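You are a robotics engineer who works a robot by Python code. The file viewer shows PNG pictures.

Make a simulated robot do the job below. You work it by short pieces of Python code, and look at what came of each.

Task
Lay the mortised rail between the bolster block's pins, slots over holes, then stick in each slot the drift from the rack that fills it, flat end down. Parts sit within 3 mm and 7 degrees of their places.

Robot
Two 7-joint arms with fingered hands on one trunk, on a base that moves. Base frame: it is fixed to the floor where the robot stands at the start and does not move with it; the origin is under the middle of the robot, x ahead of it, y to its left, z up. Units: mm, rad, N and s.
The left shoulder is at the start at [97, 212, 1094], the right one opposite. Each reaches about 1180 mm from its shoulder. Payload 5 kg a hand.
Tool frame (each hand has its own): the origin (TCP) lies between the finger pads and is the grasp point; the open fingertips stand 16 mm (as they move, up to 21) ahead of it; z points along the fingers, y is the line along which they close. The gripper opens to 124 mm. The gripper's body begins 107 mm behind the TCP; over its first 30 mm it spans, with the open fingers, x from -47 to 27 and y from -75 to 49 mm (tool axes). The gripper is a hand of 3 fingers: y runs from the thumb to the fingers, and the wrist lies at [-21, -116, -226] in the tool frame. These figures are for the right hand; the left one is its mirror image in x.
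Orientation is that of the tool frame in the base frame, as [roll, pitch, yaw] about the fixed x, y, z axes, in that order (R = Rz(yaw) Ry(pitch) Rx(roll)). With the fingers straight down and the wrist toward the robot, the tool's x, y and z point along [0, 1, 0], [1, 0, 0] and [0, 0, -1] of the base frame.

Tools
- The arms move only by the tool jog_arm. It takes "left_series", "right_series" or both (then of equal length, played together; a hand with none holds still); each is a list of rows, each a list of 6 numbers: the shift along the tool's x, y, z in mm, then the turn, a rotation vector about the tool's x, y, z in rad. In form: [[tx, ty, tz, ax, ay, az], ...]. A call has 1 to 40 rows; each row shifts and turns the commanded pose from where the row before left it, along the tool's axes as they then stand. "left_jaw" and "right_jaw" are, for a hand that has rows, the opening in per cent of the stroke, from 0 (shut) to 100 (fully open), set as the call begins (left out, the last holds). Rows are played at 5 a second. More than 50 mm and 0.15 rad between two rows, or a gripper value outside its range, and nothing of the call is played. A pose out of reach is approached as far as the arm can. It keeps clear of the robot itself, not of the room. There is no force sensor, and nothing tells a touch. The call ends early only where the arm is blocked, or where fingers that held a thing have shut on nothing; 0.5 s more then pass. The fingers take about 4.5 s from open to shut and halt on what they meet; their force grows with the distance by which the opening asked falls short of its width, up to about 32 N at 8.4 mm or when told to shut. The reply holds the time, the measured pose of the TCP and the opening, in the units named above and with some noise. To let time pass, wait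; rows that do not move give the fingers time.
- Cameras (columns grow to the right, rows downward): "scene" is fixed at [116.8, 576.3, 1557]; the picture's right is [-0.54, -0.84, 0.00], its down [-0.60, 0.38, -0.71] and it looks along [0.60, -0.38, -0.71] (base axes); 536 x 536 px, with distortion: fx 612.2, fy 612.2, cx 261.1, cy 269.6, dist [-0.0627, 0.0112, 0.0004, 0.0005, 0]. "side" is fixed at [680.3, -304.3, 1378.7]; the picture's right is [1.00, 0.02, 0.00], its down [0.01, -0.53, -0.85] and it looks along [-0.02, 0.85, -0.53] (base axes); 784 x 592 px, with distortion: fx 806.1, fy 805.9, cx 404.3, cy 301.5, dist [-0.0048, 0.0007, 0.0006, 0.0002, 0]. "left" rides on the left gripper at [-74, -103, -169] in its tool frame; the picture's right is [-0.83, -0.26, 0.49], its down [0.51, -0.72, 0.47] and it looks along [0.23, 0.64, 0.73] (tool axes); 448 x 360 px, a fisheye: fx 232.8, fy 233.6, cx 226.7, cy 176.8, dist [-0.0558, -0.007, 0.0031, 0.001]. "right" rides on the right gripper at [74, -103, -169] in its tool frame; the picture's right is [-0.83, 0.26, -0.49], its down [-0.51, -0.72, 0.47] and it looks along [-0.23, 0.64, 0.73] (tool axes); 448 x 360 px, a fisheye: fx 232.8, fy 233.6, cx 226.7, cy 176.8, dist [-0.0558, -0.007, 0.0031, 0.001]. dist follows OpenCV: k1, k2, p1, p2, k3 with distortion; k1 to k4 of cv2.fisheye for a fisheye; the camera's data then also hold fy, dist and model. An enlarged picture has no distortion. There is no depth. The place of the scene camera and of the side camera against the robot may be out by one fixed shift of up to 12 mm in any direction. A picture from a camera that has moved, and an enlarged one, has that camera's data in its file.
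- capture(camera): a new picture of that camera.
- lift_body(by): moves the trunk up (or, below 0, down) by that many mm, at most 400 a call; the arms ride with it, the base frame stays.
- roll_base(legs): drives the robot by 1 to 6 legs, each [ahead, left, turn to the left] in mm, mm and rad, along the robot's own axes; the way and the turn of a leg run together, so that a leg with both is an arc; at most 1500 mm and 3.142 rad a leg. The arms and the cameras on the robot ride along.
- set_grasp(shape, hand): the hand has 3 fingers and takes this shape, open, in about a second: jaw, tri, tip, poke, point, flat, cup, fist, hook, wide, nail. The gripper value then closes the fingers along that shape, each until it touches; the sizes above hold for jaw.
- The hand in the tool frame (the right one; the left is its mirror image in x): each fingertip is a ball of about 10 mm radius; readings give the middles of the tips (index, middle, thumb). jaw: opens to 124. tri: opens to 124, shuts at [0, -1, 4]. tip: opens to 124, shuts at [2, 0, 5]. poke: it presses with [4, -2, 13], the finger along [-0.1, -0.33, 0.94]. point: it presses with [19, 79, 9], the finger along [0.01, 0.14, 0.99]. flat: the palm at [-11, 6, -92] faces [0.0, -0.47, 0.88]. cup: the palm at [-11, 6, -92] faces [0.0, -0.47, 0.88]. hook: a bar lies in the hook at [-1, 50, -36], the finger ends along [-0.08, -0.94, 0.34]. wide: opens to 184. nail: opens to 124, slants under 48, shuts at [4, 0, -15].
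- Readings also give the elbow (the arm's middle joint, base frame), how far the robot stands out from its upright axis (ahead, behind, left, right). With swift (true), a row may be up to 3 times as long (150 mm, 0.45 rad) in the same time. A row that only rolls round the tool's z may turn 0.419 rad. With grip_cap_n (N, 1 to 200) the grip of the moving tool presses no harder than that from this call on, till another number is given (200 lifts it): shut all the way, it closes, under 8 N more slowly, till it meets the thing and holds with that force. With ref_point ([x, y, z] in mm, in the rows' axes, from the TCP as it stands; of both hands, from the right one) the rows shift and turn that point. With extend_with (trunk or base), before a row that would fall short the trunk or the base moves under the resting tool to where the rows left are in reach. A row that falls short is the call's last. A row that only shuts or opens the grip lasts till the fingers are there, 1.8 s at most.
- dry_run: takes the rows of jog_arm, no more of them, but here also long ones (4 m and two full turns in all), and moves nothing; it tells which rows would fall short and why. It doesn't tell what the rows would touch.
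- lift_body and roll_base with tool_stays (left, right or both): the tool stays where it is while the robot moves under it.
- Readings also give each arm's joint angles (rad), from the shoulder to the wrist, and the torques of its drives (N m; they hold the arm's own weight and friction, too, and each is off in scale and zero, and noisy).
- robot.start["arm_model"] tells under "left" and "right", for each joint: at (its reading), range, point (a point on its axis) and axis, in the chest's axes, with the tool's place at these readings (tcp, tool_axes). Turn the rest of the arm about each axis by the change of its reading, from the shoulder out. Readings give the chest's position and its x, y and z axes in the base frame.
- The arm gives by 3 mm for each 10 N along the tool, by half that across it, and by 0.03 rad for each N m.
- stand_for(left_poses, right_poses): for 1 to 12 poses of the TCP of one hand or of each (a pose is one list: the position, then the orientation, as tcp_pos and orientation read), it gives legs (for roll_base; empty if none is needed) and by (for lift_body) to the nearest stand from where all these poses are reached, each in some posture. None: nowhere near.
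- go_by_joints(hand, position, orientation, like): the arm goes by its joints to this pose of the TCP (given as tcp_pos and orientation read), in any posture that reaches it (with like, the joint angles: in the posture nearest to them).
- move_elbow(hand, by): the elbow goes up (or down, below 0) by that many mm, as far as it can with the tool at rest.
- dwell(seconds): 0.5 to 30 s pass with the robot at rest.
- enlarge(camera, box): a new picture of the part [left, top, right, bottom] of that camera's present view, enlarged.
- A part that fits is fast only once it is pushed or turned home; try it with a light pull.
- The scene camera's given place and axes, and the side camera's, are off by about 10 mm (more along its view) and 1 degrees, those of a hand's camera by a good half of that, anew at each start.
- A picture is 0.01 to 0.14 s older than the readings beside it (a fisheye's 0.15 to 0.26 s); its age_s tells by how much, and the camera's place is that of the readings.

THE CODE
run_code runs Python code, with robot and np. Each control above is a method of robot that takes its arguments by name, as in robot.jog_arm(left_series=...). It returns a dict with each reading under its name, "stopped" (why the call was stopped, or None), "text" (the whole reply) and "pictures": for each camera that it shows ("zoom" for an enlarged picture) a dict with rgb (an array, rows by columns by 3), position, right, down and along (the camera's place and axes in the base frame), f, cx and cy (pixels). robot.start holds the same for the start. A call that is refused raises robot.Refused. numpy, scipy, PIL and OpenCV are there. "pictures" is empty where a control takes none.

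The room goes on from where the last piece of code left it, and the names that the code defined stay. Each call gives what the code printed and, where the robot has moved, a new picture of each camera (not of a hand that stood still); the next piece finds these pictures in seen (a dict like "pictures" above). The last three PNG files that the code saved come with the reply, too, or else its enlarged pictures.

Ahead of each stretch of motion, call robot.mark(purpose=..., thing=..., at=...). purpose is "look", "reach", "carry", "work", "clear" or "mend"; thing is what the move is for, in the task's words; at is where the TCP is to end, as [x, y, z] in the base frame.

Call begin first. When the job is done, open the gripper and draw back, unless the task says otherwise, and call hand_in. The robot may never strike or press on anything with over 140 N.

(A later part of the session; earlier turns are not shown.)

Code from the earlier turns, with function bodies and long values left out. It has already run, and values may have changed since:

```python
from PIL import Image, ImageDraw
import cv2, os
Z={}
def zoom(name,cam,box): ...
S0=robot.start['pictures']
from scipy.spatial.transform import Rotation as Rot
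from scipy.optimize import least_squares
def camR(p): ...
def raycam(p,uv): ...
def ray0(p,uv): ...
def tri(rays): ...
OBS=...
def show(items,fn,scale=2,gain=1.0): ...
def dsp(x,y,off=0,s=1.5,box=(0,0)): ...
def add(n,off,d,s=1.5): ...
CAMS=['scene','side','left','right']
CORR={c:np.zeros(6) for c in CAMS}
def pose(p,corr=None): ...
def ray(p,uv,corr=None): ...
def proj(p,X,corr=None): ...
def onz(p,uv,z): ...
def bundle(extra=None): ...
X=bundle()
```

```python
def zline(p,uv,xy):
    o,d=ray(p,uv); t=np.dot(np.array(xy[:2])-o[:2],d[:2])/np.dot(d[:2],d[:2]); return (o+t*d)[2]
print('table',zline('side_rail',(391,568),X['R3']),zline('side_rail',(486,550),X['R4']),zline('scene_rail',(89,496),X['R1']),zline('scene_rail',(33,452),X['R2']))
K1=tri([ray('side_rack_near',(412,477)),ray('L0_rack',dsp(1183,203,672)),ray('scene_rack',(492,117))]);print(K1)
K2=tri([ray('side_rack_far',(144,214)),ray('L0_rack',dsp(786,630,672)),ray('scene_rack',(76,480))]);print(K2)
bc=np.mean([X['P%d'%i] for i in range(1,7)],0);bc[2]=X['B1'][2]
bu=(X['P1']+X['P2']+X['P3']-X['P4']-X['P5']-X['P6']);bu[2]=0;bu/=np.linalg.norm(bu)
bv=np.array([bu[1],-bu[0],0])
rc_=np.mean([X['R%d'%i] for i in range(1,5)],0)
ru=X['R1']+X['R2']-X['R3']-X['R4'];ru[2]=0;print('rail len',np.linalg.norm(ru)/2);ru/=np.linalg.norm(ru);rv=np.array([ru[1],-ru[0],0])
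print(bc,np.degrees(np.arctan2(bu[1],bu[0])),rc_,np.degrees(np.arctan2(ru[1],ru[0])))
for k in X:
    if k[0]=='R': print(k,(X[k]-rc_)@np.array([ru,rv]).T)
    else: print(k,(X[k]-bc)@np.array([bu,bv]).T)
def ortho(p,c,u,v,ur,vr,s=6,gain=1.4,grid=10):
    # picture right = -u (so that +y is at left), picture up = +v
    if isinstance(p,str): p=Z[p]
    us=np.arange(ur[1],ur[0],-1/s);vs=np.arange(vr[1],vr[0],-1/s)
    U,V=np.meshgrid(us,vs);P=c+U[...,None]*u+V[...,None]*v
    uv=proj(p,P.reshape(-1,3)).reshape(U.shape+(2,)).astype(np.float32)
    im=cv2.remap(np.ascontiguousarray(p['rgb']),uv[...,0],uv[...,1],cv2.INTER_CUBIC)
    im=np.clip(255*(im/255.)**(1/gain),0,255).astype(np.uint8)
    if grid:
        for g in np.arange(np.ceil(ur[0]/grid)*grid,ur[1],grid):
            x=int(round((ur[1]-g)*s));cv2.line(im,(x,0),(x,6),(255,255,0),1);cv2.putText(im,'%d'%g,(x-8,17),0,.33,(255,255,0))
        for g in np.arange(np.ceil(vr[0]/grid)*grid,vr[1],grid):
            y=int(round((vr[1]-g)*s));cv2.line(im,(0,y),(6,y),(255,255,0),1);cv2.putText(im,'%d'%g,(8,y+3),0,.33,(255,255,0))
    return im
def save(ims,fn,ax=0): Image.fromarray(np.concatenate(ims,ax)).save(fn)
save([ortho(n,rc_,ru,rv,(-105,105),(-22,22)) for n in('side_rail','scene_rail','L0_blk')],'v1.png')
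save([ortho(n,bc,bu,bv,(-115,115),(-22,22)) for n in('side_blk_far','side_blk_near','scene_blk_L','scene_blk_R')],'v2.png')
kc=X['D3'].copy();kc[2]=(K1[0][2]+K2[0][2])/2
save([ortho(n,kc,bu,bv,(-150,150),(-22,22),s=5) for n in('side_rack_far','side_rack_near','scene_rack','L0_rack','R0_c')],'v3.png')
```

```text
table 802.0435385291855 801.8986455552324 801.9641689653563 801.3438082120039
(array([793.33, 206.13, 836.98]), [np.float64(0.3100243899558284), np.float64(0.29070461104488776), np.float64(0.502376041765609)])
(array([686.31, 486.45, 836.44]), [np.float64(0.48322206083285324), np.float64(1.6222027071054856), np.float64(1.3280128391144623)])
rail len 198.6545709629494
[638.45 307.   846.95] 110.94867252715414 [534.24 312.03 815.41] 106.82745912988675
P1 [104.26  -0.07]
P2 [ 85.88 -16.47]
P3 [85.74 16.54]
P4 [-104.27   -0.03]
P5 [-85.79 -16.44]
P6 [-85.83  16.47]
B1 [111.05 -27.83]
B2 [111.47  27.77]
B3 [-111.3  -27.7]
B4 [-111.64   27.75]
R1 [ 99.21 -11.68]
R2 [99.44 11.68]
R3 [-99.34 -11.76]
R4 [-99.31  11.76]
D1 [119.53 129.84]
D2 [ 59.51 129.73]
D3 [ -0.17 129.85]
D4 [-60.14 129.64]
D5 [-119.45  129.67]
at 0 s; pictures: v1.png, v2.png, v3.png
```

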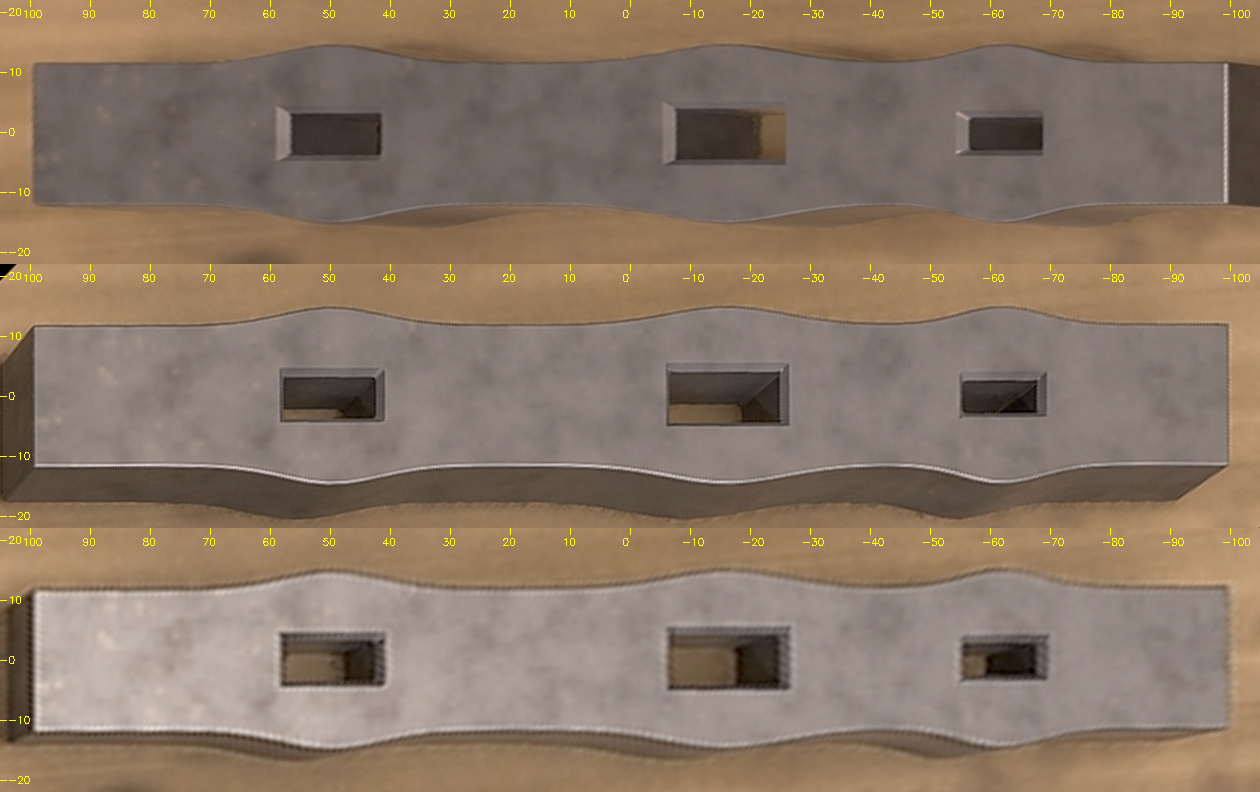

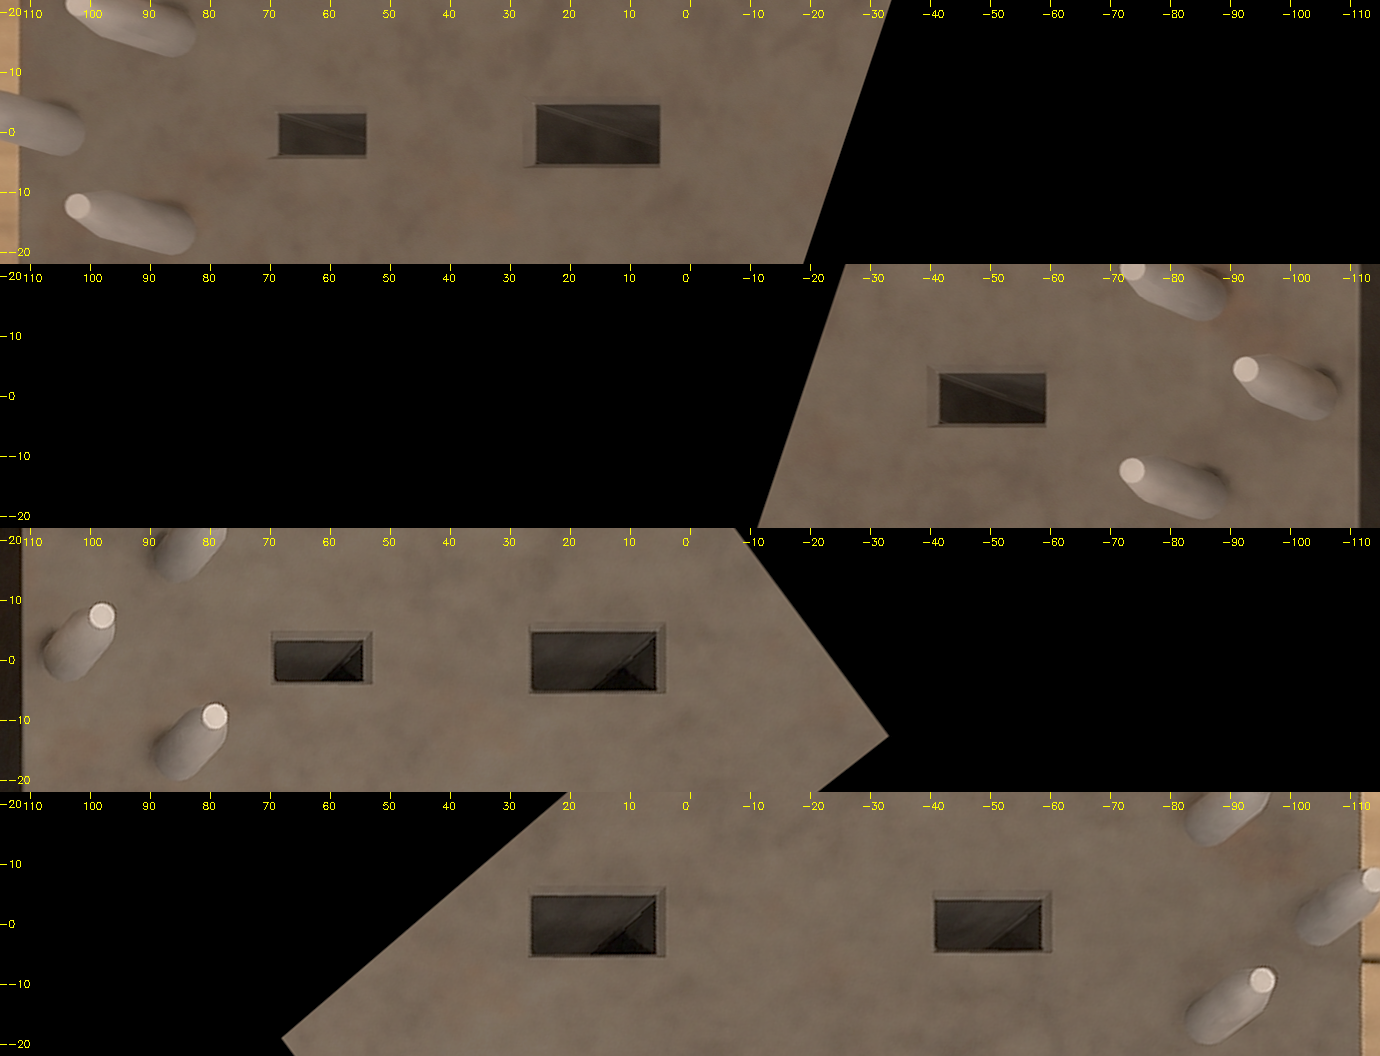

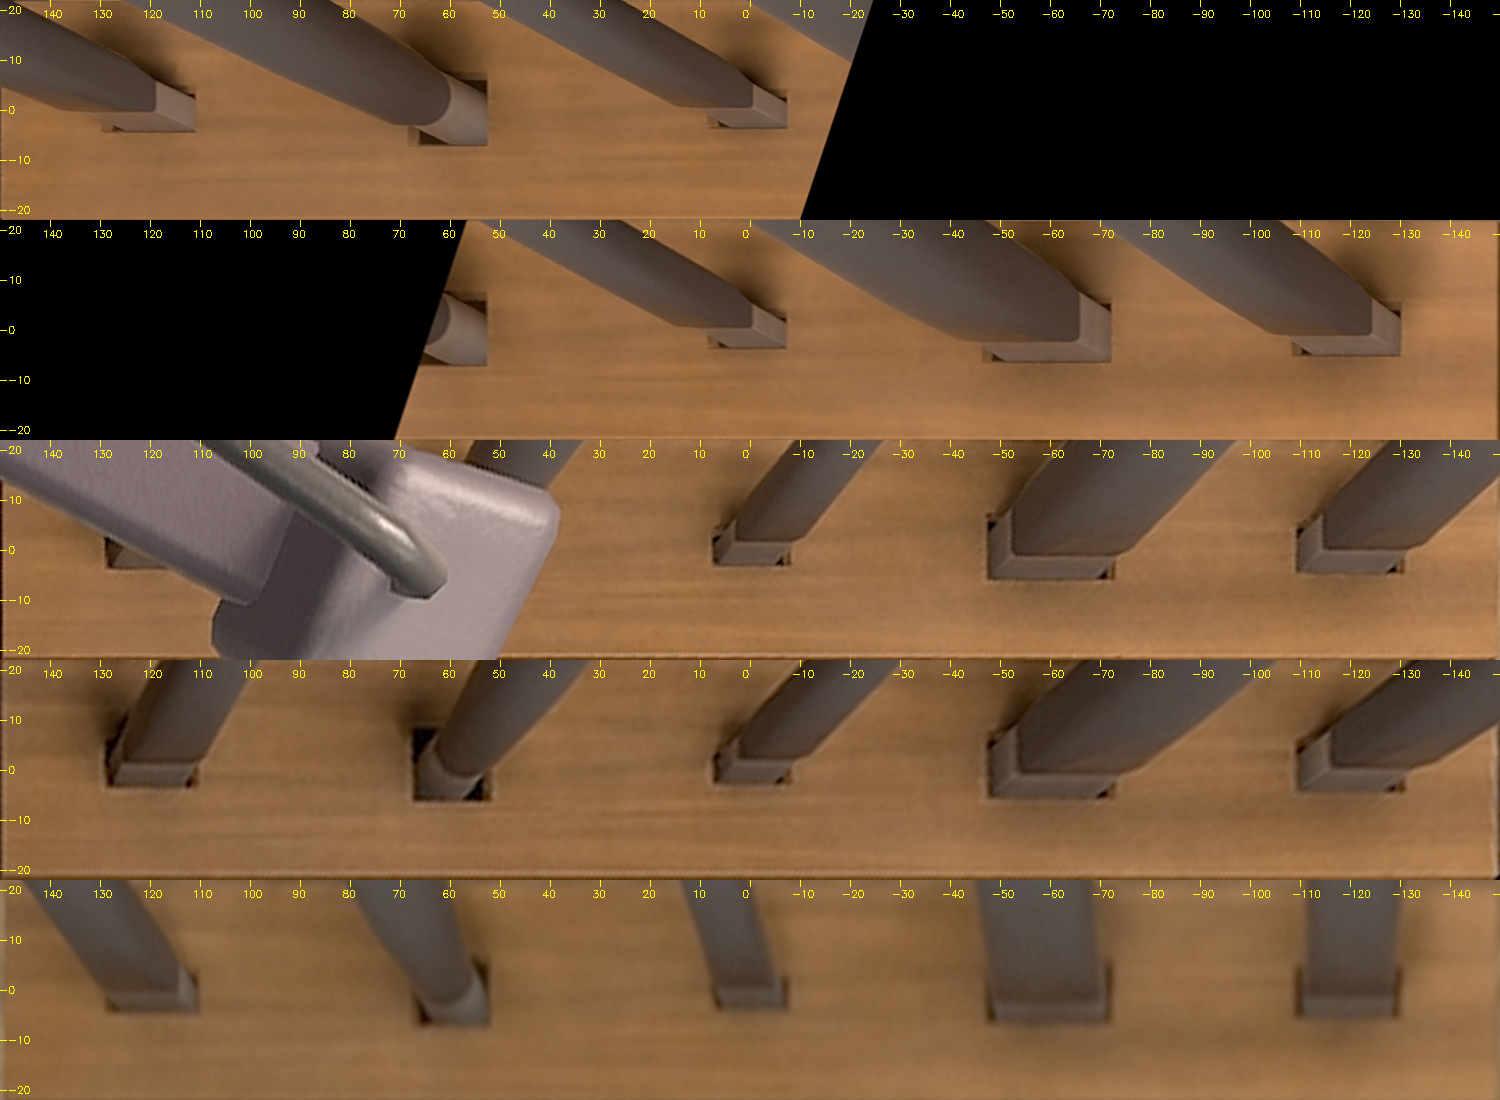

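```python
for c in S0: Z['S0_'+c]=dict(S0[c],cam=c)
B=np.array([bu,bv,[0,0,1]]).T
def tob(P): return np.r_[((np.array(P)-bc)@B)[:2],P[2]]
def fromb(u,v,z): P=bc+u*bu+v*bv; P[2]=z; return P
def T(*a):
    Xp,e=tri([ray(n,uv) for n,uv in a]); return Xp,tob(Xp),np.array(e)
print('switch TL',T(('S0_side',(640,19)),('S0_scene',(95,28))))
print('switch BR',T(('S0_side',(690,159)),('S0_scene',(151,68))))
print('table back +y',T(('side_rack_far',(405,194)),('R0_c',dsp(46,223))))
print('ext handle',T(('S0_side',(420,92)),('S0_left',(178,76))))
print('table front +y',tob(onz('S0_side',(202,385),802)),'front -y',tob(onz('S0_scene',(365,316),802)))
AM=robot.start['arm_model']
def fk(h,q,st):
    m=AM[h];R=np.eye(3);t=np.zeros(3);pts=[]
    for i in range(7):
        p=np.array(m['point'][i]);ax=np.array(m['axis'][i]);ax/=np.linalg.norm(ax)
        pts.append(R@p+t)
        Ri=Rot.from_rotvec(ax*(q[i]-m['at'][i])).as_matrix()
        t=R@(p-Ri@p)+t;R=R@Ri
    C=np.array(st['chest axes']).T;c=np.array(st['chest position'])
    return C@(R@np.array(m['tcp'])+t)+c, C@R@np.array(m['tool_axes']).T, [C@p+c for p in pts]
st=robot.start
for h in('left','right'):
    p,R,pts=fk(h,st[h+'_joint angles'],st);print(p,R,pts[3],pts[5])
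def Rdown(ydeg):
    a=np.radians(ydeg);y=np.array([np.cos(a),np.sin(a),0]);z=np.array([0,0,-1.]);return np.array([np.cross(y,z),y,z]).T
def Rof(o): return Rot.from_euler('xyz',o).as_matrix()
def rows_for(p0,R0,poses):
    rows=[]
    for p,R in poses:
        rows.append([float(v) for v in np.r_[R0.T@(np.array(p)-p0),Rot.from_matrix(R0.T@R).as_rotvec()]]);p0,R0=np.array(p,float),R
    return rows
for h in('left','right'):
  for y1 in(196.8,-163.2):
    p0=np.array(st[h+'_tcp_pos']);R0=Rof(st[h+'_orientation'])
    g=np.array([534,312,900.])
    poses=[(p0+(g-p0)*s,Rdown(y1*s)) for s in np.linspace(0,1,13)[1:]]+[(g-[0,0,84],Rdown(y1)),(g,Rdown(y1))]
    e=np.array([638,307,900.])
    poses+=[(g+(e-g)*s,Rdown(y1+(21-y1)*s)) for s in np.linspace(0,1,13)[1:]]+[(e-[0,0,40],Rdown(21))]
    r=robot.dry_run(**{h+'_series':rows_for(p0,R0,poses)});print(h,y1,r['text'])
print(r.keys())
```

```text
switch TL (array([ 836.98,  343.67, 1237.68]), array([ -36.73,  198.52, 1237.68]), array([1.88, 1.88]))
switch BR (array([ 869.01,  264.12, 1151.96]), array([-122.48,  199.99, 1151.96]), array([1.11, 1.11]))
table back +y (array([760.27, 558.91, 794.75]), array([191.71, 203.84, 794.75]), array([1.67, 1.67]))
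ext handle (array([ 666.28,  555.95, 1109.8 ]), array([ 222.55,  115.  , 1109.8 ]), array([0.18, 0.18]))
table front +y [ 187.64 -158.17  802.  ] front -y [-187.16 -159.11  802.  ]
[ 502.84  585.73 1045.97] [[-0.  1.  0.]
 [ 1.  0. -0.]
 [-0.  0. -1.]] [ 92.69 668.42 945.66] [ 386.81  607.02 1271.31]
[ 598.01   64.9  1147.46] [[ 0.  1.  0.]
 [ 1. -0.  0.]
 [ 0.  0. -1.]] [ 543.51 -357.38 1194.82] [ 482.13   43.6  1373.03]
left 196.8 left hand would fall short: row 9, 10, 11, 12, 13, 14, 15, 16, 17, 18, 19 (row 9: joint 2, 7 at its end (1 is at the shoulder); short by 18.0 mm and 0.192 rad; another posture of the arm reaches the last pose; with extend_with the robot looks for a place from which the rows are in reach)
left fingertips at the last pose, as now bent (base frame): [[708.0, 324.0, 855.0], [699.0, 347.0, 854.0], [571.0, 281.0, 857.0]]
left -163.2 every row is in reach
left fingertips at the last pose, as now bent (base frame): [[708.0, 323.0, 855.0], [699.0, 347.0, 854.0], [572.0, 280.0, 857.0]]
right 196.8 every row is in reach
right fingertips at the last pose, as now bent (base frame): [[702.0, 342.0, 855.0], [712.0, 319.0, 854.0], [572.0, 282.0, 857.0]]
right -163.2 right hand would fall short: row 8, 9, 10, 11, 12, 13, 14, 15, 16, 17, 18, 19 (row 8: joint 1, 7 at its end (1 is at the shoulder); short by 30.0 mm and 0.244 rad; another posture of the arm reaches the last pose; with extend_with the robot looks for a place from which the rows are in reach)
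right fingertips at the last pose, as now bent (base frame): [[703.0, 341.0, 855.0], [712.0, 318.0, 854.0], [572.0, 282.0, 857.0]]
dict_keys(['stopped', 'text', 'right hand would fall short', 'right fingertips at the last pose, as now bent (base frame)', 'pictures'])
at 0 s; pictures: scene, side
```

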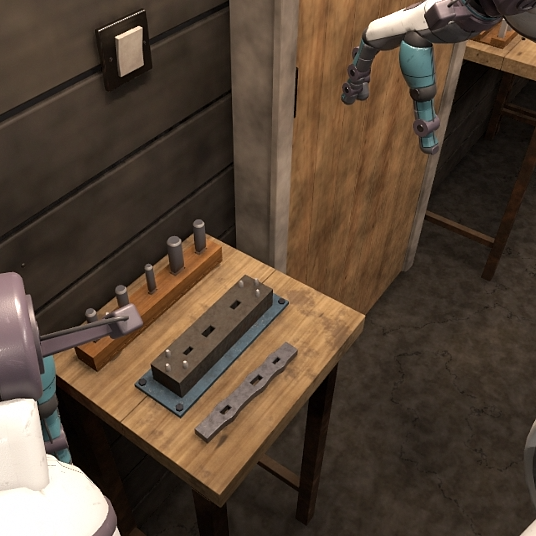

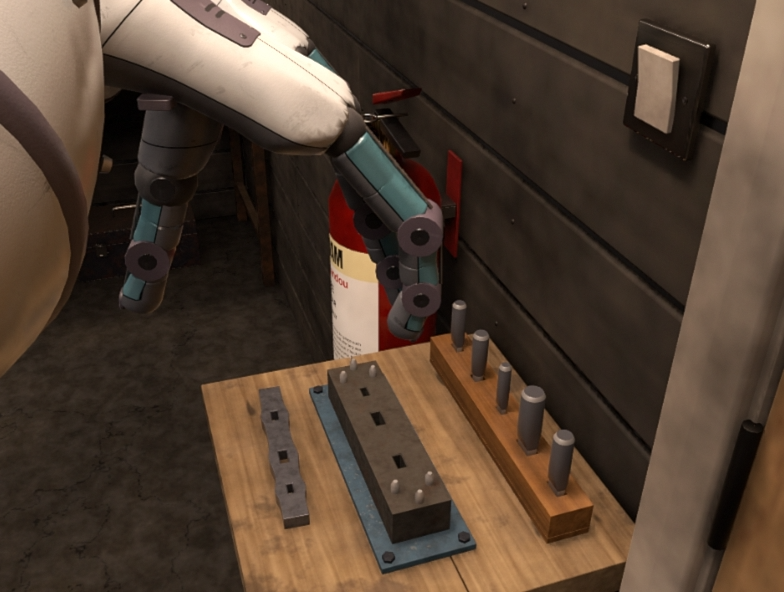

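```python
def tips(st,h='right'):
    return np.array(st[h+'_tcp_pos'])+np.array(st[h+'_fingertips'])@Rof(st[h+'_orientation']).T
def zoomat(name,cam,P,half,base=None):
    p=base if base is not None else Z['S0_'+cam]
    uv=proj(dict(p,cam=cam),P).mean(0);H,W=p['rgb'].shape[:2]
    hx,hy=(half,half*0.755) if cam=='side' else (half,half)
    box=[max(0,uv[0]-hx),max(0,uv[1]-hy),min(W,uv[0]+hx),min(H,uv[1]+hy)]
    r=robot.enlarge(camera=cam,box=[int(round(b)) for b in box])
    Z[name]=dict(r['pictures']['zoom'],cam=cam);return Z[name]
def ball(p,C,r=10):
    if isinstance(p,str): p=Z[p]
    o,_=pose(p);d=C-o;L=np.linalg.norm(d);d=d/L
    a=np.cross(d,[0.1,0.2,1]);a/=np.linalg.norm(a);b=np.cross(d,a)
    t=np.linspace(0,2*np.pi,40)[:,None]
    return C-d*r*r/L+r*np.sqrt(1-r*r/L/L)*(a*np.cos(t)+b*np.sin(t))
def over(n,lines=(),pts=(),s=1,gain=1.4):
    p=Z[n] if isinstance(n,str) else n
    im=np.clip(255*(p['rgb']/255.)**(1/gain),0,255).astype(np.uint8)
    if s!=1: im=cv2.resize(im,None,fx=s,fy=s,interpolation=cv2.INTER_CUBIC)
    im=np.ascontiguousarray(im)
    for L in lines:
        uv=((proj(p,L)+.5)*s-.5);cv2.polylines(im,[np.round(uv*16).astype(np.int32)],False,(0,255,0),1,cv2.LINE_AA,4)
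    for P in pts:
        uv=((proj(p,P)[0]+.5)*s-.5);cv2.circle(im,tuple(int(v) for v in np.round(uv*16)),32,(255,0,0),-1,cv2.LINE_AA,4)
    return im
def hcat(ims,fn):
    H=max(i.shape[0] for i in ims)
    Image.fromarray(np.concatenate([np.pad(i,((0,H-i.shape[0]),(0,0),(0,0))) for i in ims],1)).save(fn)
tp=tips(st)
zoomat('t0_side_f','side',tp[:2]+[0,0,10],90);zoomat('t0_side_t','side',tp[2]+[0,0,10],90)
zoomat('t0_scene_f','scene',tp[:2]+[0,0,10],45);zoomat('t0_scene_t','scene',tp[2]+[0,0,10],45)
zoomat('t0_r_f','right',tp[:2],45);zoomat('t0_r_t','right',tp[2],45)
f=lambda n,s=1:over(n,[ball(n,t) for t in tp],tp,s=s)
hcat([f('t0_side_f'),f('t0_side_t')],'v1.png');hcat([f('t0_scene_f'),f('t0_scene_t')],'v2.png');hcat([f('t0_r_f',1.5),f('t0_r_t',1.5)],'v3.png')
```

```text
at 0 s; pictures: v1.png, v2.png, v3.png
```

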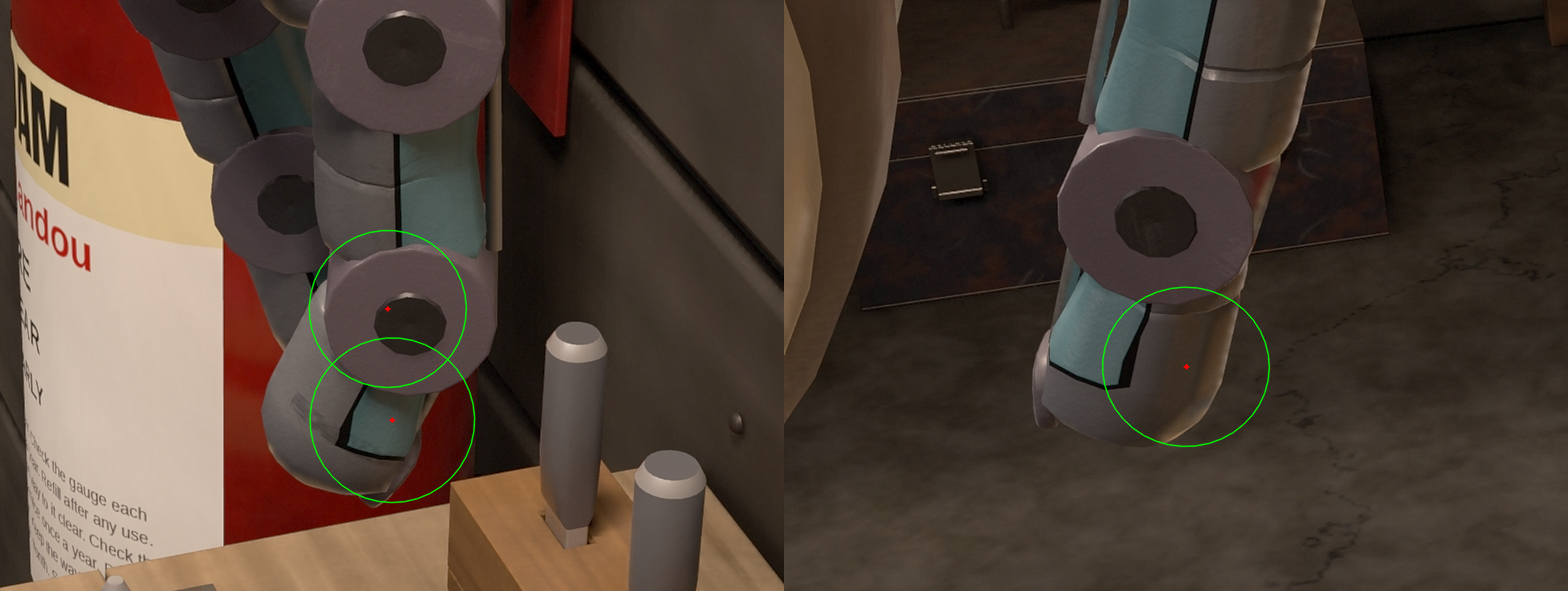

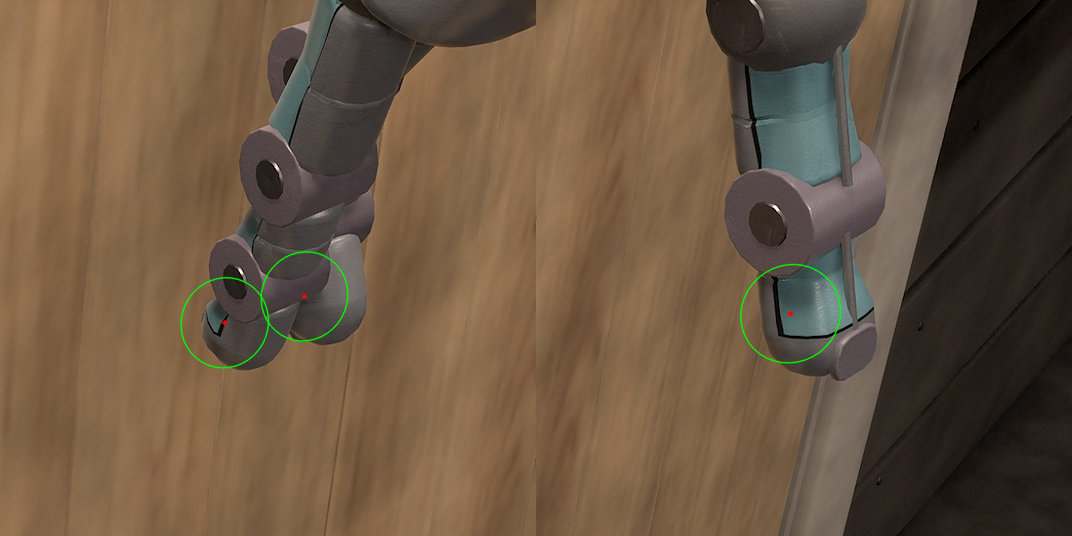

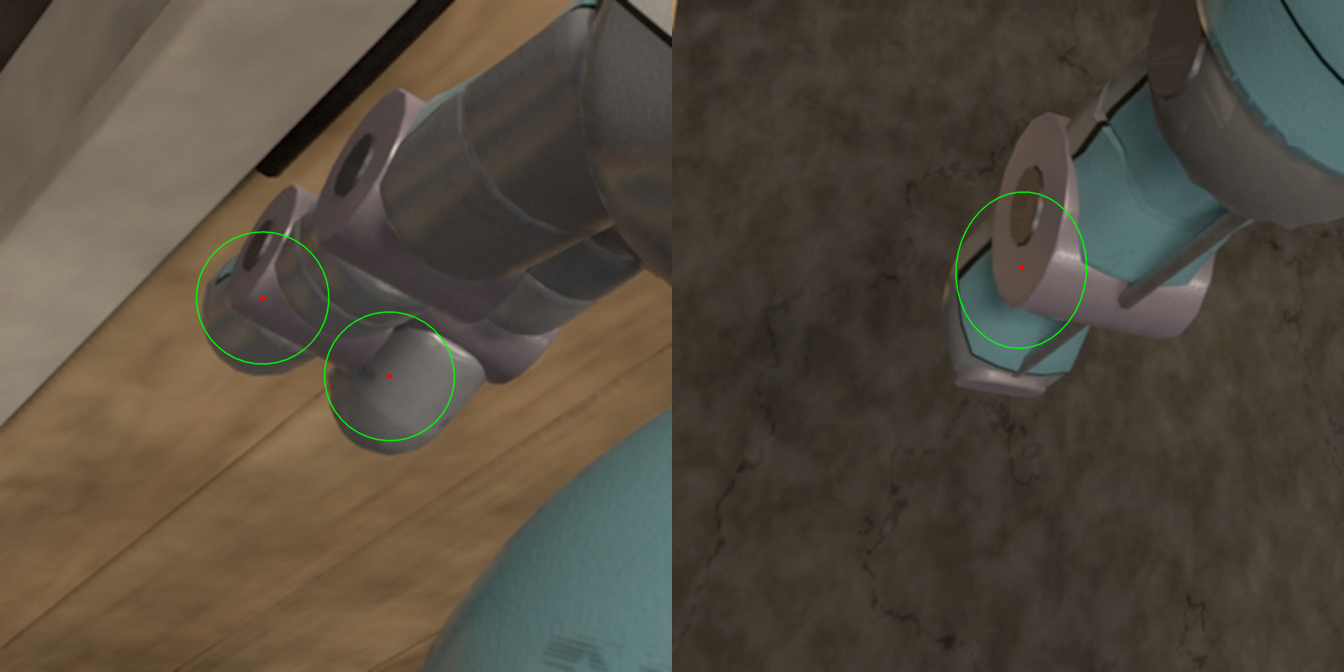

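```python
KN=[('t0_side_f',(341,415),tp[1],1.2),('t0_side_t',(349,362),tp[2],1.2),('t0_scene_f',(246,328),tp[0],1.2),('t0_scene_f',(322,301),tp[1],1.2),('t0_scene_t',(283,330),tp[2],1.2),
('t0_r_f',dsp(265,312),tp[0],.8),('t0_r_f',dsp(391,390),tp[1],.8),('t0_r_t',dsp(1013,318,672),tp[2],1.2)]
def extra(corr,Xs):
    r=[]
    for n,uv,P,s in KN:
        o,d=ray(n,uv,corr);r+=list(np.cross(P-o,d)/s)
    return r
X=bundle(extra)
print(np.linalg.norm(np.array(extra(CORR,X)).reshape(-1,3),axis=1))
def frames():
    global bc,bu,bv,B,rc_,ru,rv
    bc=np.mean([X['P%d'%i] for i in range(1,7)],0);bc[2]=np.mean([X['B%d'%i][2] for i in range(1,5)])
    bu=(X['P1']+X['P2']+X['P3']-X['P4']-X['P5']-X['P6']);bu[2]=0;bu/=np.linalg.norm(bu);bv=np.array([bu[1],-bu[0],0]);B=np.array([bu,bv,[0,0,1]]).T
    rc_=np.mean([X['R%d'%i] for i in range(1,5)],0)
    ru=X['R1']+X['R2']-X['R3']-X['R4'];ru[2]=0;print('rail len',np.linalg.norm(ru)/2);ru/=np.linalg.norm(ru);rv=np.array([ru[1],-ru[0],0])
    print(bc,np.degrees(np.arctan2(bu[1],bu[0])),rc_,np.degrees(np.arctan2(ru[1],ru[0])))
    print('table',zline('side_rail',(391,568),X['R3']),zline('side_rail',(486,550),X['R4']),zline('scene_rail',(89,496),X['R1']))
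frames()
for k in X:
    if k[0]=='D':print(k,X[k])
r=robot.capture(camera='side');print(r['text']);print(r.keys())
```

```text
scene [ 7.    3.75 -2.07] [ 0.03  0.41 -0.13]
side [-5.19  6.47  0.94] [ 0.22 -0.05 -0.96]
left [ 2.24 -3.72  1.94] [-0.3   0.32  0.06]
right [-0.46 -8.67  7.66] [0.99 0.26 0.45]
cost 105.03959967455815 290 sd pt0 [1.38 1.53 1.64]
[0.43 0.43 0.35 0.46 1.41 0.69 0.84 1.14]
rail len 198.35390186985657
[643.62 307.44 846.23] 111.0471278192886 [539.58 312.24 814.82] 106.93065364906157
table 801.5131861217208 801.3509769995834 801.3404662025953
D1 [721.73 465.45 897.46]
D2 [743.15 409.48 894.36]
D3 [764.67 353.9  894.12]
D4 [785.99 297.94 904.64]
D5 [807.28 242.69 900.2 ]
taken
dict_keys(['stopped', 'text', 'taken', 'pictures'])
at 0 s; pictures: none, as the robot has not moved
```

```python
cmdP=np.array(st['right_tcp_pos'],float);cmdR=Rdown(0)
LOG=[st]
def report(r):
    p=np.array(r['right_tcp_pos']);R=Rof(r['right_orientation'])
    print('t',r['time'],'stopped',r['stopped'],'tcp',p,'err',p-cmdP,'roterr deg',np.degrees(Rot.from_matrix(R@cmdR.T).as_rotvec()))
    print(' gap',r['right_finger_gap'],r['right_fingertips'],'\n q',r['right_joint angles'],'tau',r['right_joint torques'],'elbow',r['right_elbow'],'chest',r['chest position'],r['robot x, y, heading'])
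def go(poses,jaw=None,dry=False,**kw):
    global cmdP,cmdR,st
    rows=rows_for(cmdP,cmdR,poses)
    a=np.array(rows);print('rows',len(rows),'max',np.linalg.norm(a[:,:3],axis=1).max().round(1),np.linalg.norm(a[:,3:],axis=1).max().round(3))
    if dry: r=robot.dry_run(right_series=rows);print(r['text']);return 'every row is in reach' in r['text']
    if jaw is not None: kw['right_jaw']=float(jaw)
    r=robot.jog_arm(right_series=rows,**kw)
    cmdP,cmdR=np.array(poses[-1][0],float),poses[-1][1];st=r;LOG.append(r);report(r);return r
def ease(n,a=0.2):
    t=(np.arange(n)+.5)/n;v=np.minimum(1,np.minimum(t,1-t)/a);v=np.sin(v*np.pi/2);return np.cumsum(v)/v.sum()
def bez(P,s):
    P=[np.array(p,float) for p in P]
    while len(P)>1: P=[a+(b-a)*s for a,b in zip(P[:-1],P[1:])]
    return P[0]
yr=np.degrees(np.arctan2(ru[1],ru[0]))+90
g=rc_+9*ru;hov=np.array([g[0],g[1],862.])
poses=[(bez([cmdP,hov+[0,-20,110],hov],s),Rdown(yr*s)) for s in ease(30)]
if go(poses,dry=True):
    robot.mark(purpose='reach',thing='mortised rail',at=[float(g[0]),float(g[1]),818.])
    r=go(poses,jaw=34)
    print(r['text'])
```

```text
rows 30 max 21.0 0.134
every row is in reach
right fingertips at the last pose, as now bent (base frame): [[473.0, 292.0, 857.0], [465.0, 316.0, 856.0], [607.0, 343.0, 859.0]]
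rows 30 max 21.0 0.134
t 6.3 stopped None tcp [539.1 321.5 860.1] err [ 2.14  0.65 -1.9 ] roterr deg [ 0.18  0.21 -0.1 ]
 gap 42.0 [[8.1, 30.1, 6.2], [-14.7, 30.6, 5.1], [-0.2, -32.4, 3.9]] 
 q [2.185, -0.25, -1.576, 1.194, 2.168, -1.81, -1.922] tau [32.09, -2.45, 19.14, 1.86, 0.95, -0.67, 0.2] elbow [551.5, -58.7, 1089.7] chest [81.6, 0.8, 1106.3] [1.4, -0.7, 0.002]
time: 6.3
left_tcp_pos: [502.0, 585.5, 1045.0]
left_orientation: [3.141, 0.0, 1.57]
left_finger_gap: 123.7
left_shape: jaw
left_fingertips: [[-8.4, 70.9, 4.1], [16.0, 71.1, 4.3], [-0.1, -72.1, 2.2]]
left_joint angles: [0.45, 1.196, 0.946, 2.103, 1.396, -1.775, 0.223]
left_joint torques: [12.31, 37.88, 12.45, 2.22, 0.0, 1.38, -0.11]
left_elbow: [91.4, 669.0, 943.4]
right_tcp_pos: [539.1, 321.5, 860.1]
right_orientation: [3.139, 0.004, -1.277]
right_finger_gap: 42.0
right_shape: jaw
right_fingertips: [[8.1, 30.1, 6.2], [-14.7, 30.6, 5.1], [-0.2, -32.4, 3.9]]
right_joint angles: [2.185, -0.25, -1.576, 1.194, 2.168, -1.81, -1.922]
right_joint torques: [32.09, -2.45, 19.14, 1.86, 0.95, -0.67, 0.2]
right_elbow: [551.5, -58.7, 1089.7]
right joints allow a turn about the tool's z of: [4.712, -1.222]
trunk travel left (down, up): [-283.0, 280.0]
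robot x, y, heading: [1.4, -0.7, 0.002]
stands out: [735.0, 296.0, 746.0, 292.0]
chest position: [81.6, 0.8, 1106.3]
chest axes: [[0.8111, 0.0, -0.5849], [0.0, 1.0, 0.0], [0.5849, 0.0, 0.8111]]
at 6 s; pictures: scene, right, side
```

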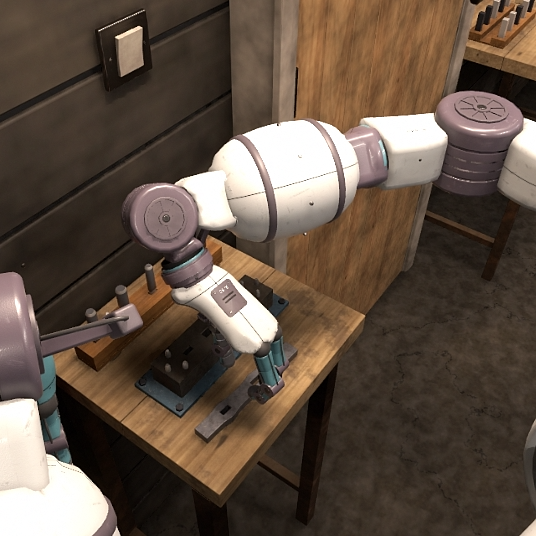

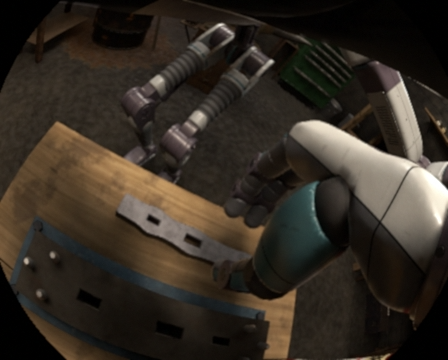

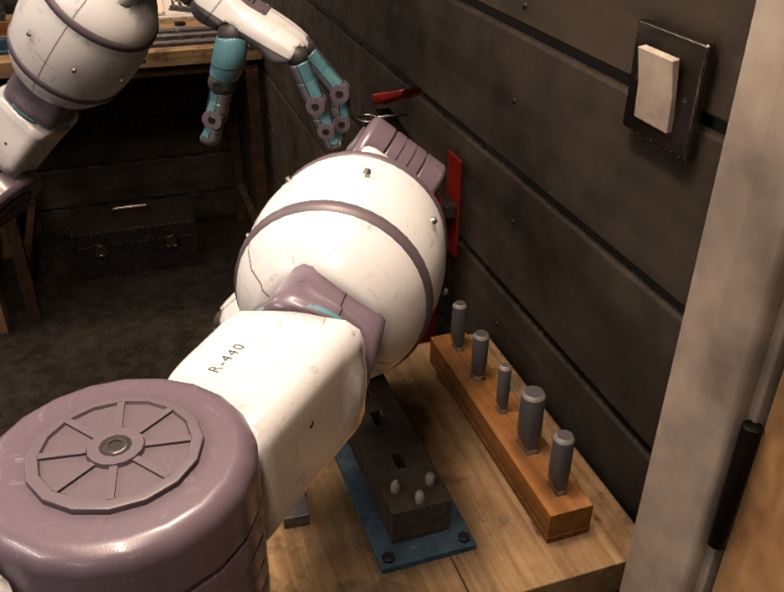

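```python
def cap(name,cam):
    r=robot.capture(camera=cam);Z[name]=dict(r['pictures'][cam],cam=cam);return Z[name]
R1=cap('R1','right');print(R1['position'],seen['right']['position'],Rof(st['right_orientation']).T@(R1['position']-st['right_tcp_pos']),Rof(LOG[0]['right_orientation']).T@(S0['right']['position']-LOG[0]['right_tcp_pos']))
tp=tips(st)
zoomat('R1_a','right',[X['P4'],X['P5'],X['P6']],40,R1)
zoomat('R1_b','right',[X['R3'],X['R4'],rc_-50*ru],55,R1)
zoomat('R1_c','right',[X['P1'],X['P2']],35,R1)
zoomat('R1_t','right',tp,65,R1)
zoomat('sc1_t','scene',tp,55)
zoomat('l1_t','left',tp,38)
for n in('R1_a','R1_b','R1_c','R1_t'):print(Z[n]['position'])
P=list(X.values())
hcat([over('R1_a',pts=P,s=1.5,gain=1.7),over('R1_b',pts=P,s=1.5)],'v1.png')
hcat([over('R1_c',pts=P,s=1.5,gain=1.7),over('R1_t',[ball('R1_t',t) for t in tp],tp,s=1.5,gain=1.7)],'v2.png')
hcat([over('sc1_t',[ball('sc1_t',t) for t in tp],tp,s=1.5,gain=1.7),over('l1_t',[ball('l1_t',t) for t in tp],tp,s=1.5,gain=1.7)],'v3.png')
```

```text
[ 658.8  280.2 1028.1] [ 658.8  280.2 1028.1] [  73.52 -102.17 -168.56] [  76.42 -103.21 -167.24]
[ 658.8  280.2 1028.1]
[ 658.8  280.2 1028.1]
[ 658.8  280.2 1028.1]
[ 658.8  280.2 1028.1]
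at 6 s; pictures: v1.png, v2.png, v3.png
```

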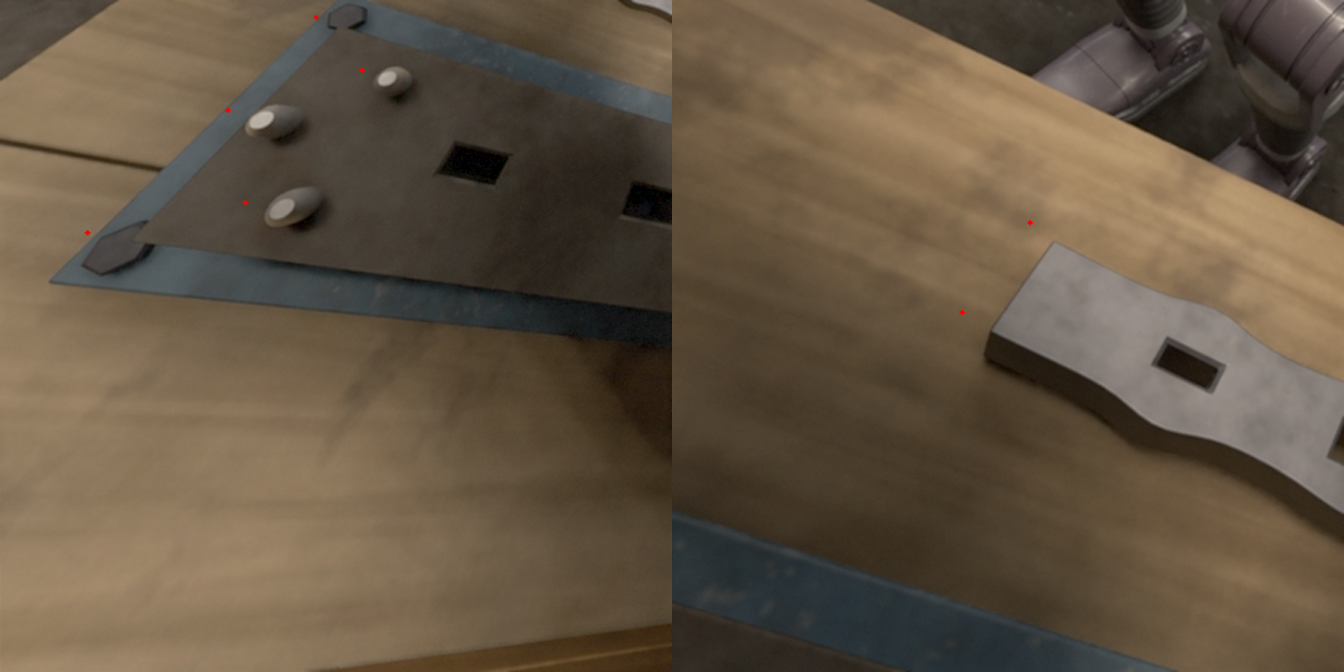

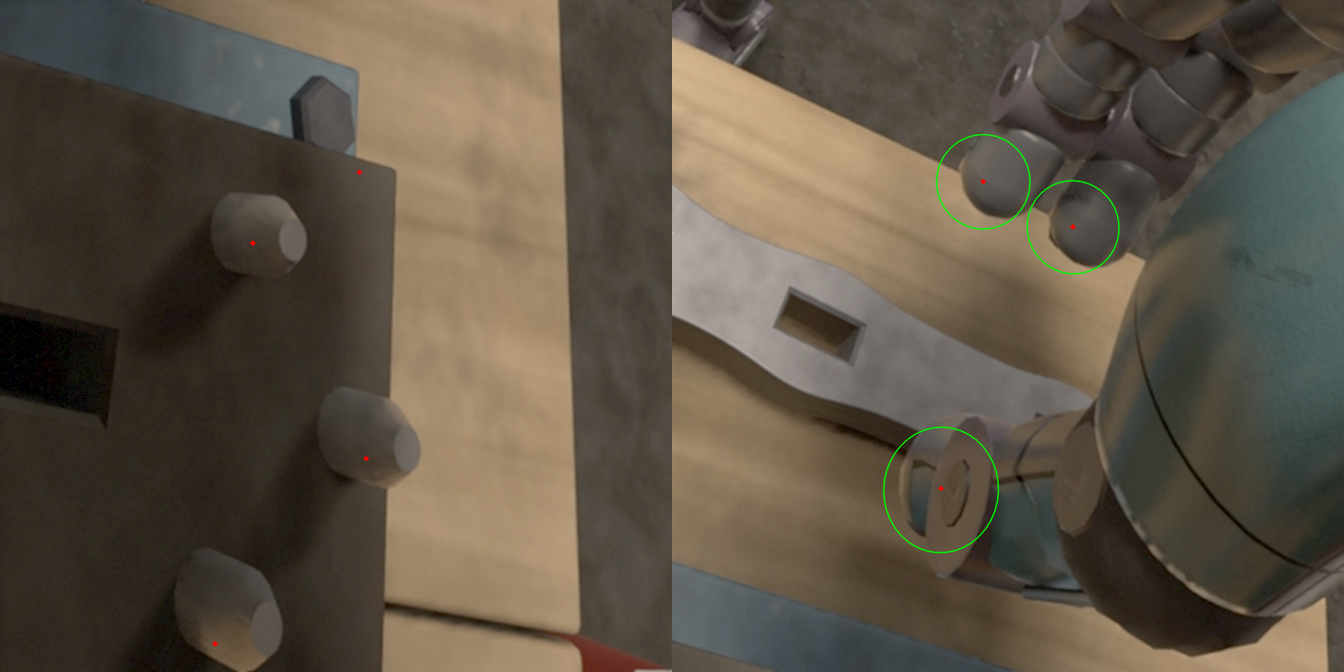

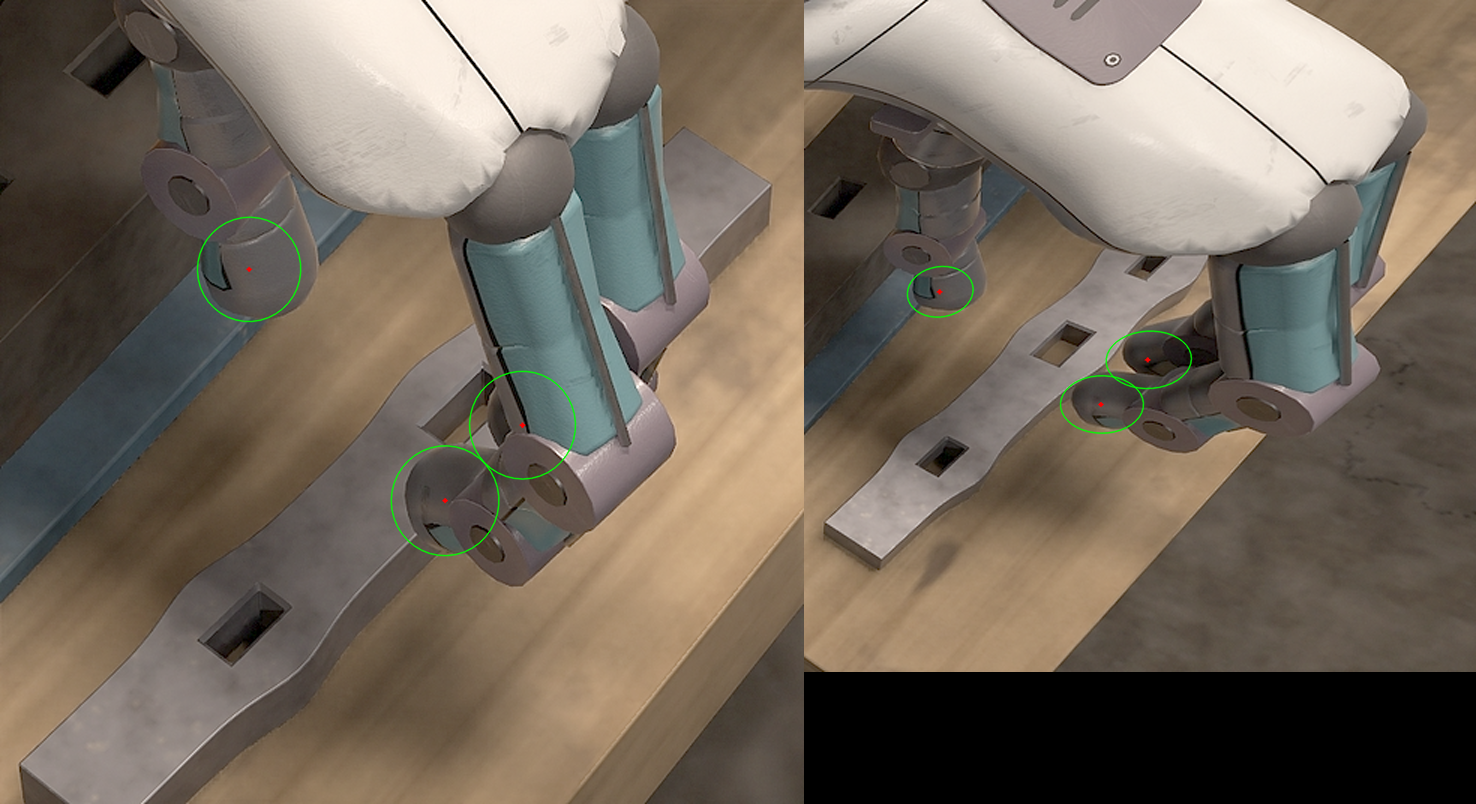

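```python
add('R1_a',0,dict(P4=(261,121),P5=(386,79),P6=(282,209),B3=(342,29),B4=(135,239)))
add('R1_b',672,dict(R3=(1055,241),R4=(991,331)))
add('R1_c',0,dict(P2=(292,241),P1=(406,450),P3=(266,627),B1=(397,169)))
KN+=[('R1_t',dsp(1001,177,672),tp[0],2),('R1_t',dsp(1090,227,672),tp[1],2),('sc1_t',dsp(253,268),tp[2],1.5),('sc1_t',dsp(450,493),tp[1],1.5),
('l1_t',dsp(945,290,804),tp[2],2),('l1_t',dsp(1106,400,804),tp[1],2),('l1_t',dsp(1156,354,804),tp[0],2)]
KN=[(n,uv,P,2 if n.startswith('t0') else s) for n,uv,P,s in KN]
def pkey(p): return (p['cam'],)+tuple(np.round(p['position'],1))+tuple(np.round(p['along'],4))
def pose(p,corr=None):
    corr=corr or CORR
    c=corr[p['cam']]+corr.get(pkey(p),0)
    R=camR(p); return np.array(p['position'],float)+R@c[:3], R@Rot.from_rotvec(c[3:]).as_matrix()
def bundle(extra=None):
    keys=list(OBS)
    X0=np.array([tri([ray(n,uv) for n,uv in OBS[k]])[0] for k in keys])
    rc={(k,i):raycam(Z[n],uv) for k in keys for i,(n,uv) in enumerate(OBS[k])}
    names={n for k in keys for n,_ in OBS[k]}
    CK=CAMS+sorted({pkey(Z[n]) for n in names if Z[n]['cam']=='right'});N=6*len(CK)
    def res(x):
        corr={c:x[6*i:6*i+6] for i,c in enumerate(CK)}
        X=dict(zip(keys,x[N:].reshape(-1,3)));r=[]
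        ps={n:pose(Z[n],corr) for n in names}
        V=[];D=[];S=[]
        for k in keys:
            for i,(n,uv) in enumerate(OBS[k]):
                o,R=ps[n];V.append(R.T@(X[k]-o));D.append(rc[k,i]);S.append(0.2 if Z[n]['cam'] in('scene','side') else 0.3)
        r+=list((np.cross(V,D)/np.array(S)[:,None]).ravel())
        for c in CK:
            s=[7,7,10,.012,.012,.012] if c in('scene','side') else [4,4,6,.008,.008,.008] if c in CAMS else [.8,.8,.8,.002,.002,.002]
            r+=list(corr[c]/np.array(s))
        for g in 'PBR':
            zs=np.array([X[k][2] for k in keys if k[0]==g]); r+=list((zs-zs.mean())/0.1)
        if extra: r+=list(extra(corr,X))
        return np.array(r)
    x0=np.r_[np.concatenate([CORR.get(c,np.zeros(6)) for c in CK]),X0.ravel()]
    s=least_squares(res,x0,x_scale=np.r_[np.tile([1,1,1,.002,.002,.002],len(CK)),np.ones(X0.size)])
    for i,c in enumerate(CK): CORR[c]=s.x[6*i:6*i+6]; print(c if c in CAMS else np.array(c[1:4]),CORR[c][:3],np.degrees(CORR[c][3:]))
    cov=np.linalg.inv(s.jac.T@s.jac)
    print('cost',2*s.cost,len(s.fun),'sd pt0',np.sqrt(np.diag(cov))[N:N+3])
    return dict(zip(keys,s.x[N:].reshape(-1,3)))
X=bundle(extra);frames()
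print(np.linalg.norm(np.array(extra(CORR,X)).reshape(-1,3),axis=1))
for k in X: print(k,X[k],np.array(tri([ray(n,uv) for n,uv in OBS[k]])[1]))
print('fk',fk('right',st['right_joint angles'],st)[0])
```

```text
scene [ 7.77  5.59 -5.54] [ 0.1   0.25 -0.04]
side [-6.    5.84  0.14] [ 0.27  0.03 -1.1 ]
left [ 0.29 -2.21  1.11] [-0.27  0.18  0.08]
right [ -3.14 -10.1    4.36] [0.89 0.43 0.68]
[ 493.5  140.1 1314.1] [0.52 0.15 0.55] [ 0.13  0.05 -0.25]
[ 658.8  280.2 1028.1] [-0.65 -0.55 -0.47] [-0.08 -0.02  0.3 ]
cost 138.699673587911 356 sd pt0 [0.76 0.67 0.91]
rail len 199.03276865701247
[644.08 309.63 845.75] 111.06821578066541 [539.78 314.48 813.95] 106.94577496369656
table 800.580556069688 800.49321840234 800.4773619965814
[0.55 0.43 0.08 0.52 1.1  1.   1.1  1.34 0.93 0.59 1.04 0.55 0.41 0.19 0.28]
P1 [606.49 407.07 858.24] [0.1  0.06 0.15 0.13 0.08]
P2 [597.77 383.96 858.26] [0.09 0.15 0.18 0.23 0.13]
P3 [628.63 395.76 858.27] [0.16 0.1  0.27 0.07 0.28]
P4 [681.6  212.17 858.24] [0.17 0.16 0.06 0.33 0.21]
P5 [659.62 223.49 858.24] [0.17 0.29 0.16 0.02 0.23]
P6 [690.36 235.34 858.23] [0.07 0.25 0.21 0.19 0.05]
B1 [578.05 403.49 845.82] [0.09 0.25 0.16 0.49 0.41]
B2 [629.92 423.9  845.75] [0.31 0.23 0.2  0.29]
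B3 [658.24 195.77 845.71] [0.02 0.17 0.33 0.29 0.46]
B4 [710.17 215.37 845.72] [0.11 0.47 0.42 0.22 0.28]
R1 [499.61 406.16 813.94] [0.29 0.35 0.32 0.24]
R2 [521.95 413.2  813.93] [0.23 0.11 0.19 0.15]
R3 [557.52 215.84 813.98] [0.18 0.23 0.04 0.06 0.21]
R4 [580.05 222.74 813.97] [0.19 0.17 0.15 0.08 0.19]
D1 [722.37 468.15 897.56] [0.37 0.14 0.51 0.16]
D2 [743.86 412.01 894.46] [0.11 0.23 0.35 0.25]
D3 [765.46 356.26 894.18] [0.32 0.12 0.48 0.13]
D4 [786.8  300.17 904.78] [0.36 0.18 0.77 0.42]
D5 [808.18 244.75 900.3 ] [0.4  0.08 0.63 0.35]
fk [538.46 322.96 861.11]
at 6 s; pictures: none, as the robot has not moved
```

```python
def line(dP,n,R=None,a=.35):
    R1_=cmdR if R is None else R;rv_=Rot.from_matrix(R1_@cmdR.T).as_rotvec()
    return [(cmdP+np.array(dP,float)*s,Rot.from_rotvec(rv_*s).as_matrix()@cmdR) for s in ease(n,a)]
robot.mark(purpose='reach',thing='mortised rail',at=[536.5,323.,817.5])
r=go(line([-2,1.1,-42.3],6))
def look(tag,P=None,half=(60,50,36,70),cams=('right','scene','left','side')):
    P=tips(st) if P is None else P
    out=[]
    for c,h in zip(('right','scene','left','side'),half):
        if c not in cams: continue
        base=cap(tag+'_R','right') if c=='right' else None
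        zoomat(tag+'_'+c,c,P,h,base);out.append(tag+'_'+c)
    return out
ns=look('g1');tp=tips(st);print(tp)
hcat([over(ns[0],pts=tp,s=1.5,gain=1.7),over(ns[2],pts=tp,s=1.5,gain=1.7)],'v1.png');hcat([over(ns[1],pts=tp,s=1.5,gain=1.7)],'v2.png')
```

```text
rows 6 max 9.3 0.0
t 7.9 stopped None tcp [536.1 323.9 818.6] err [ 1.14  1.95 -1.1 ] roterr deg [ 0.14  0.14 -0.27]
 gap 42.0 [[8.1, 30.1, 6.2], [-14.7, 30.6, 5.1], [-0.2, -32.4, 3.9]] 
 q [2.138, -0.253, -1.614, 1.192, 2.129, -1.775, -1.941] tau [32.37, -2.63, 19.97, 1.38, 1.08, -0.69, 0.26] elbow [549.1, -57.5, 1067.8] chest [81.4, 1.0, 1106.8] [1.4, -0.7, 0.002]
[[509.57 307.52 812.42]
 [502.56 329.22 813.59]
 [567.07 333.39 814.65]]
at 8 s; pictures: scene, right, side, v1.png, v2.png
```

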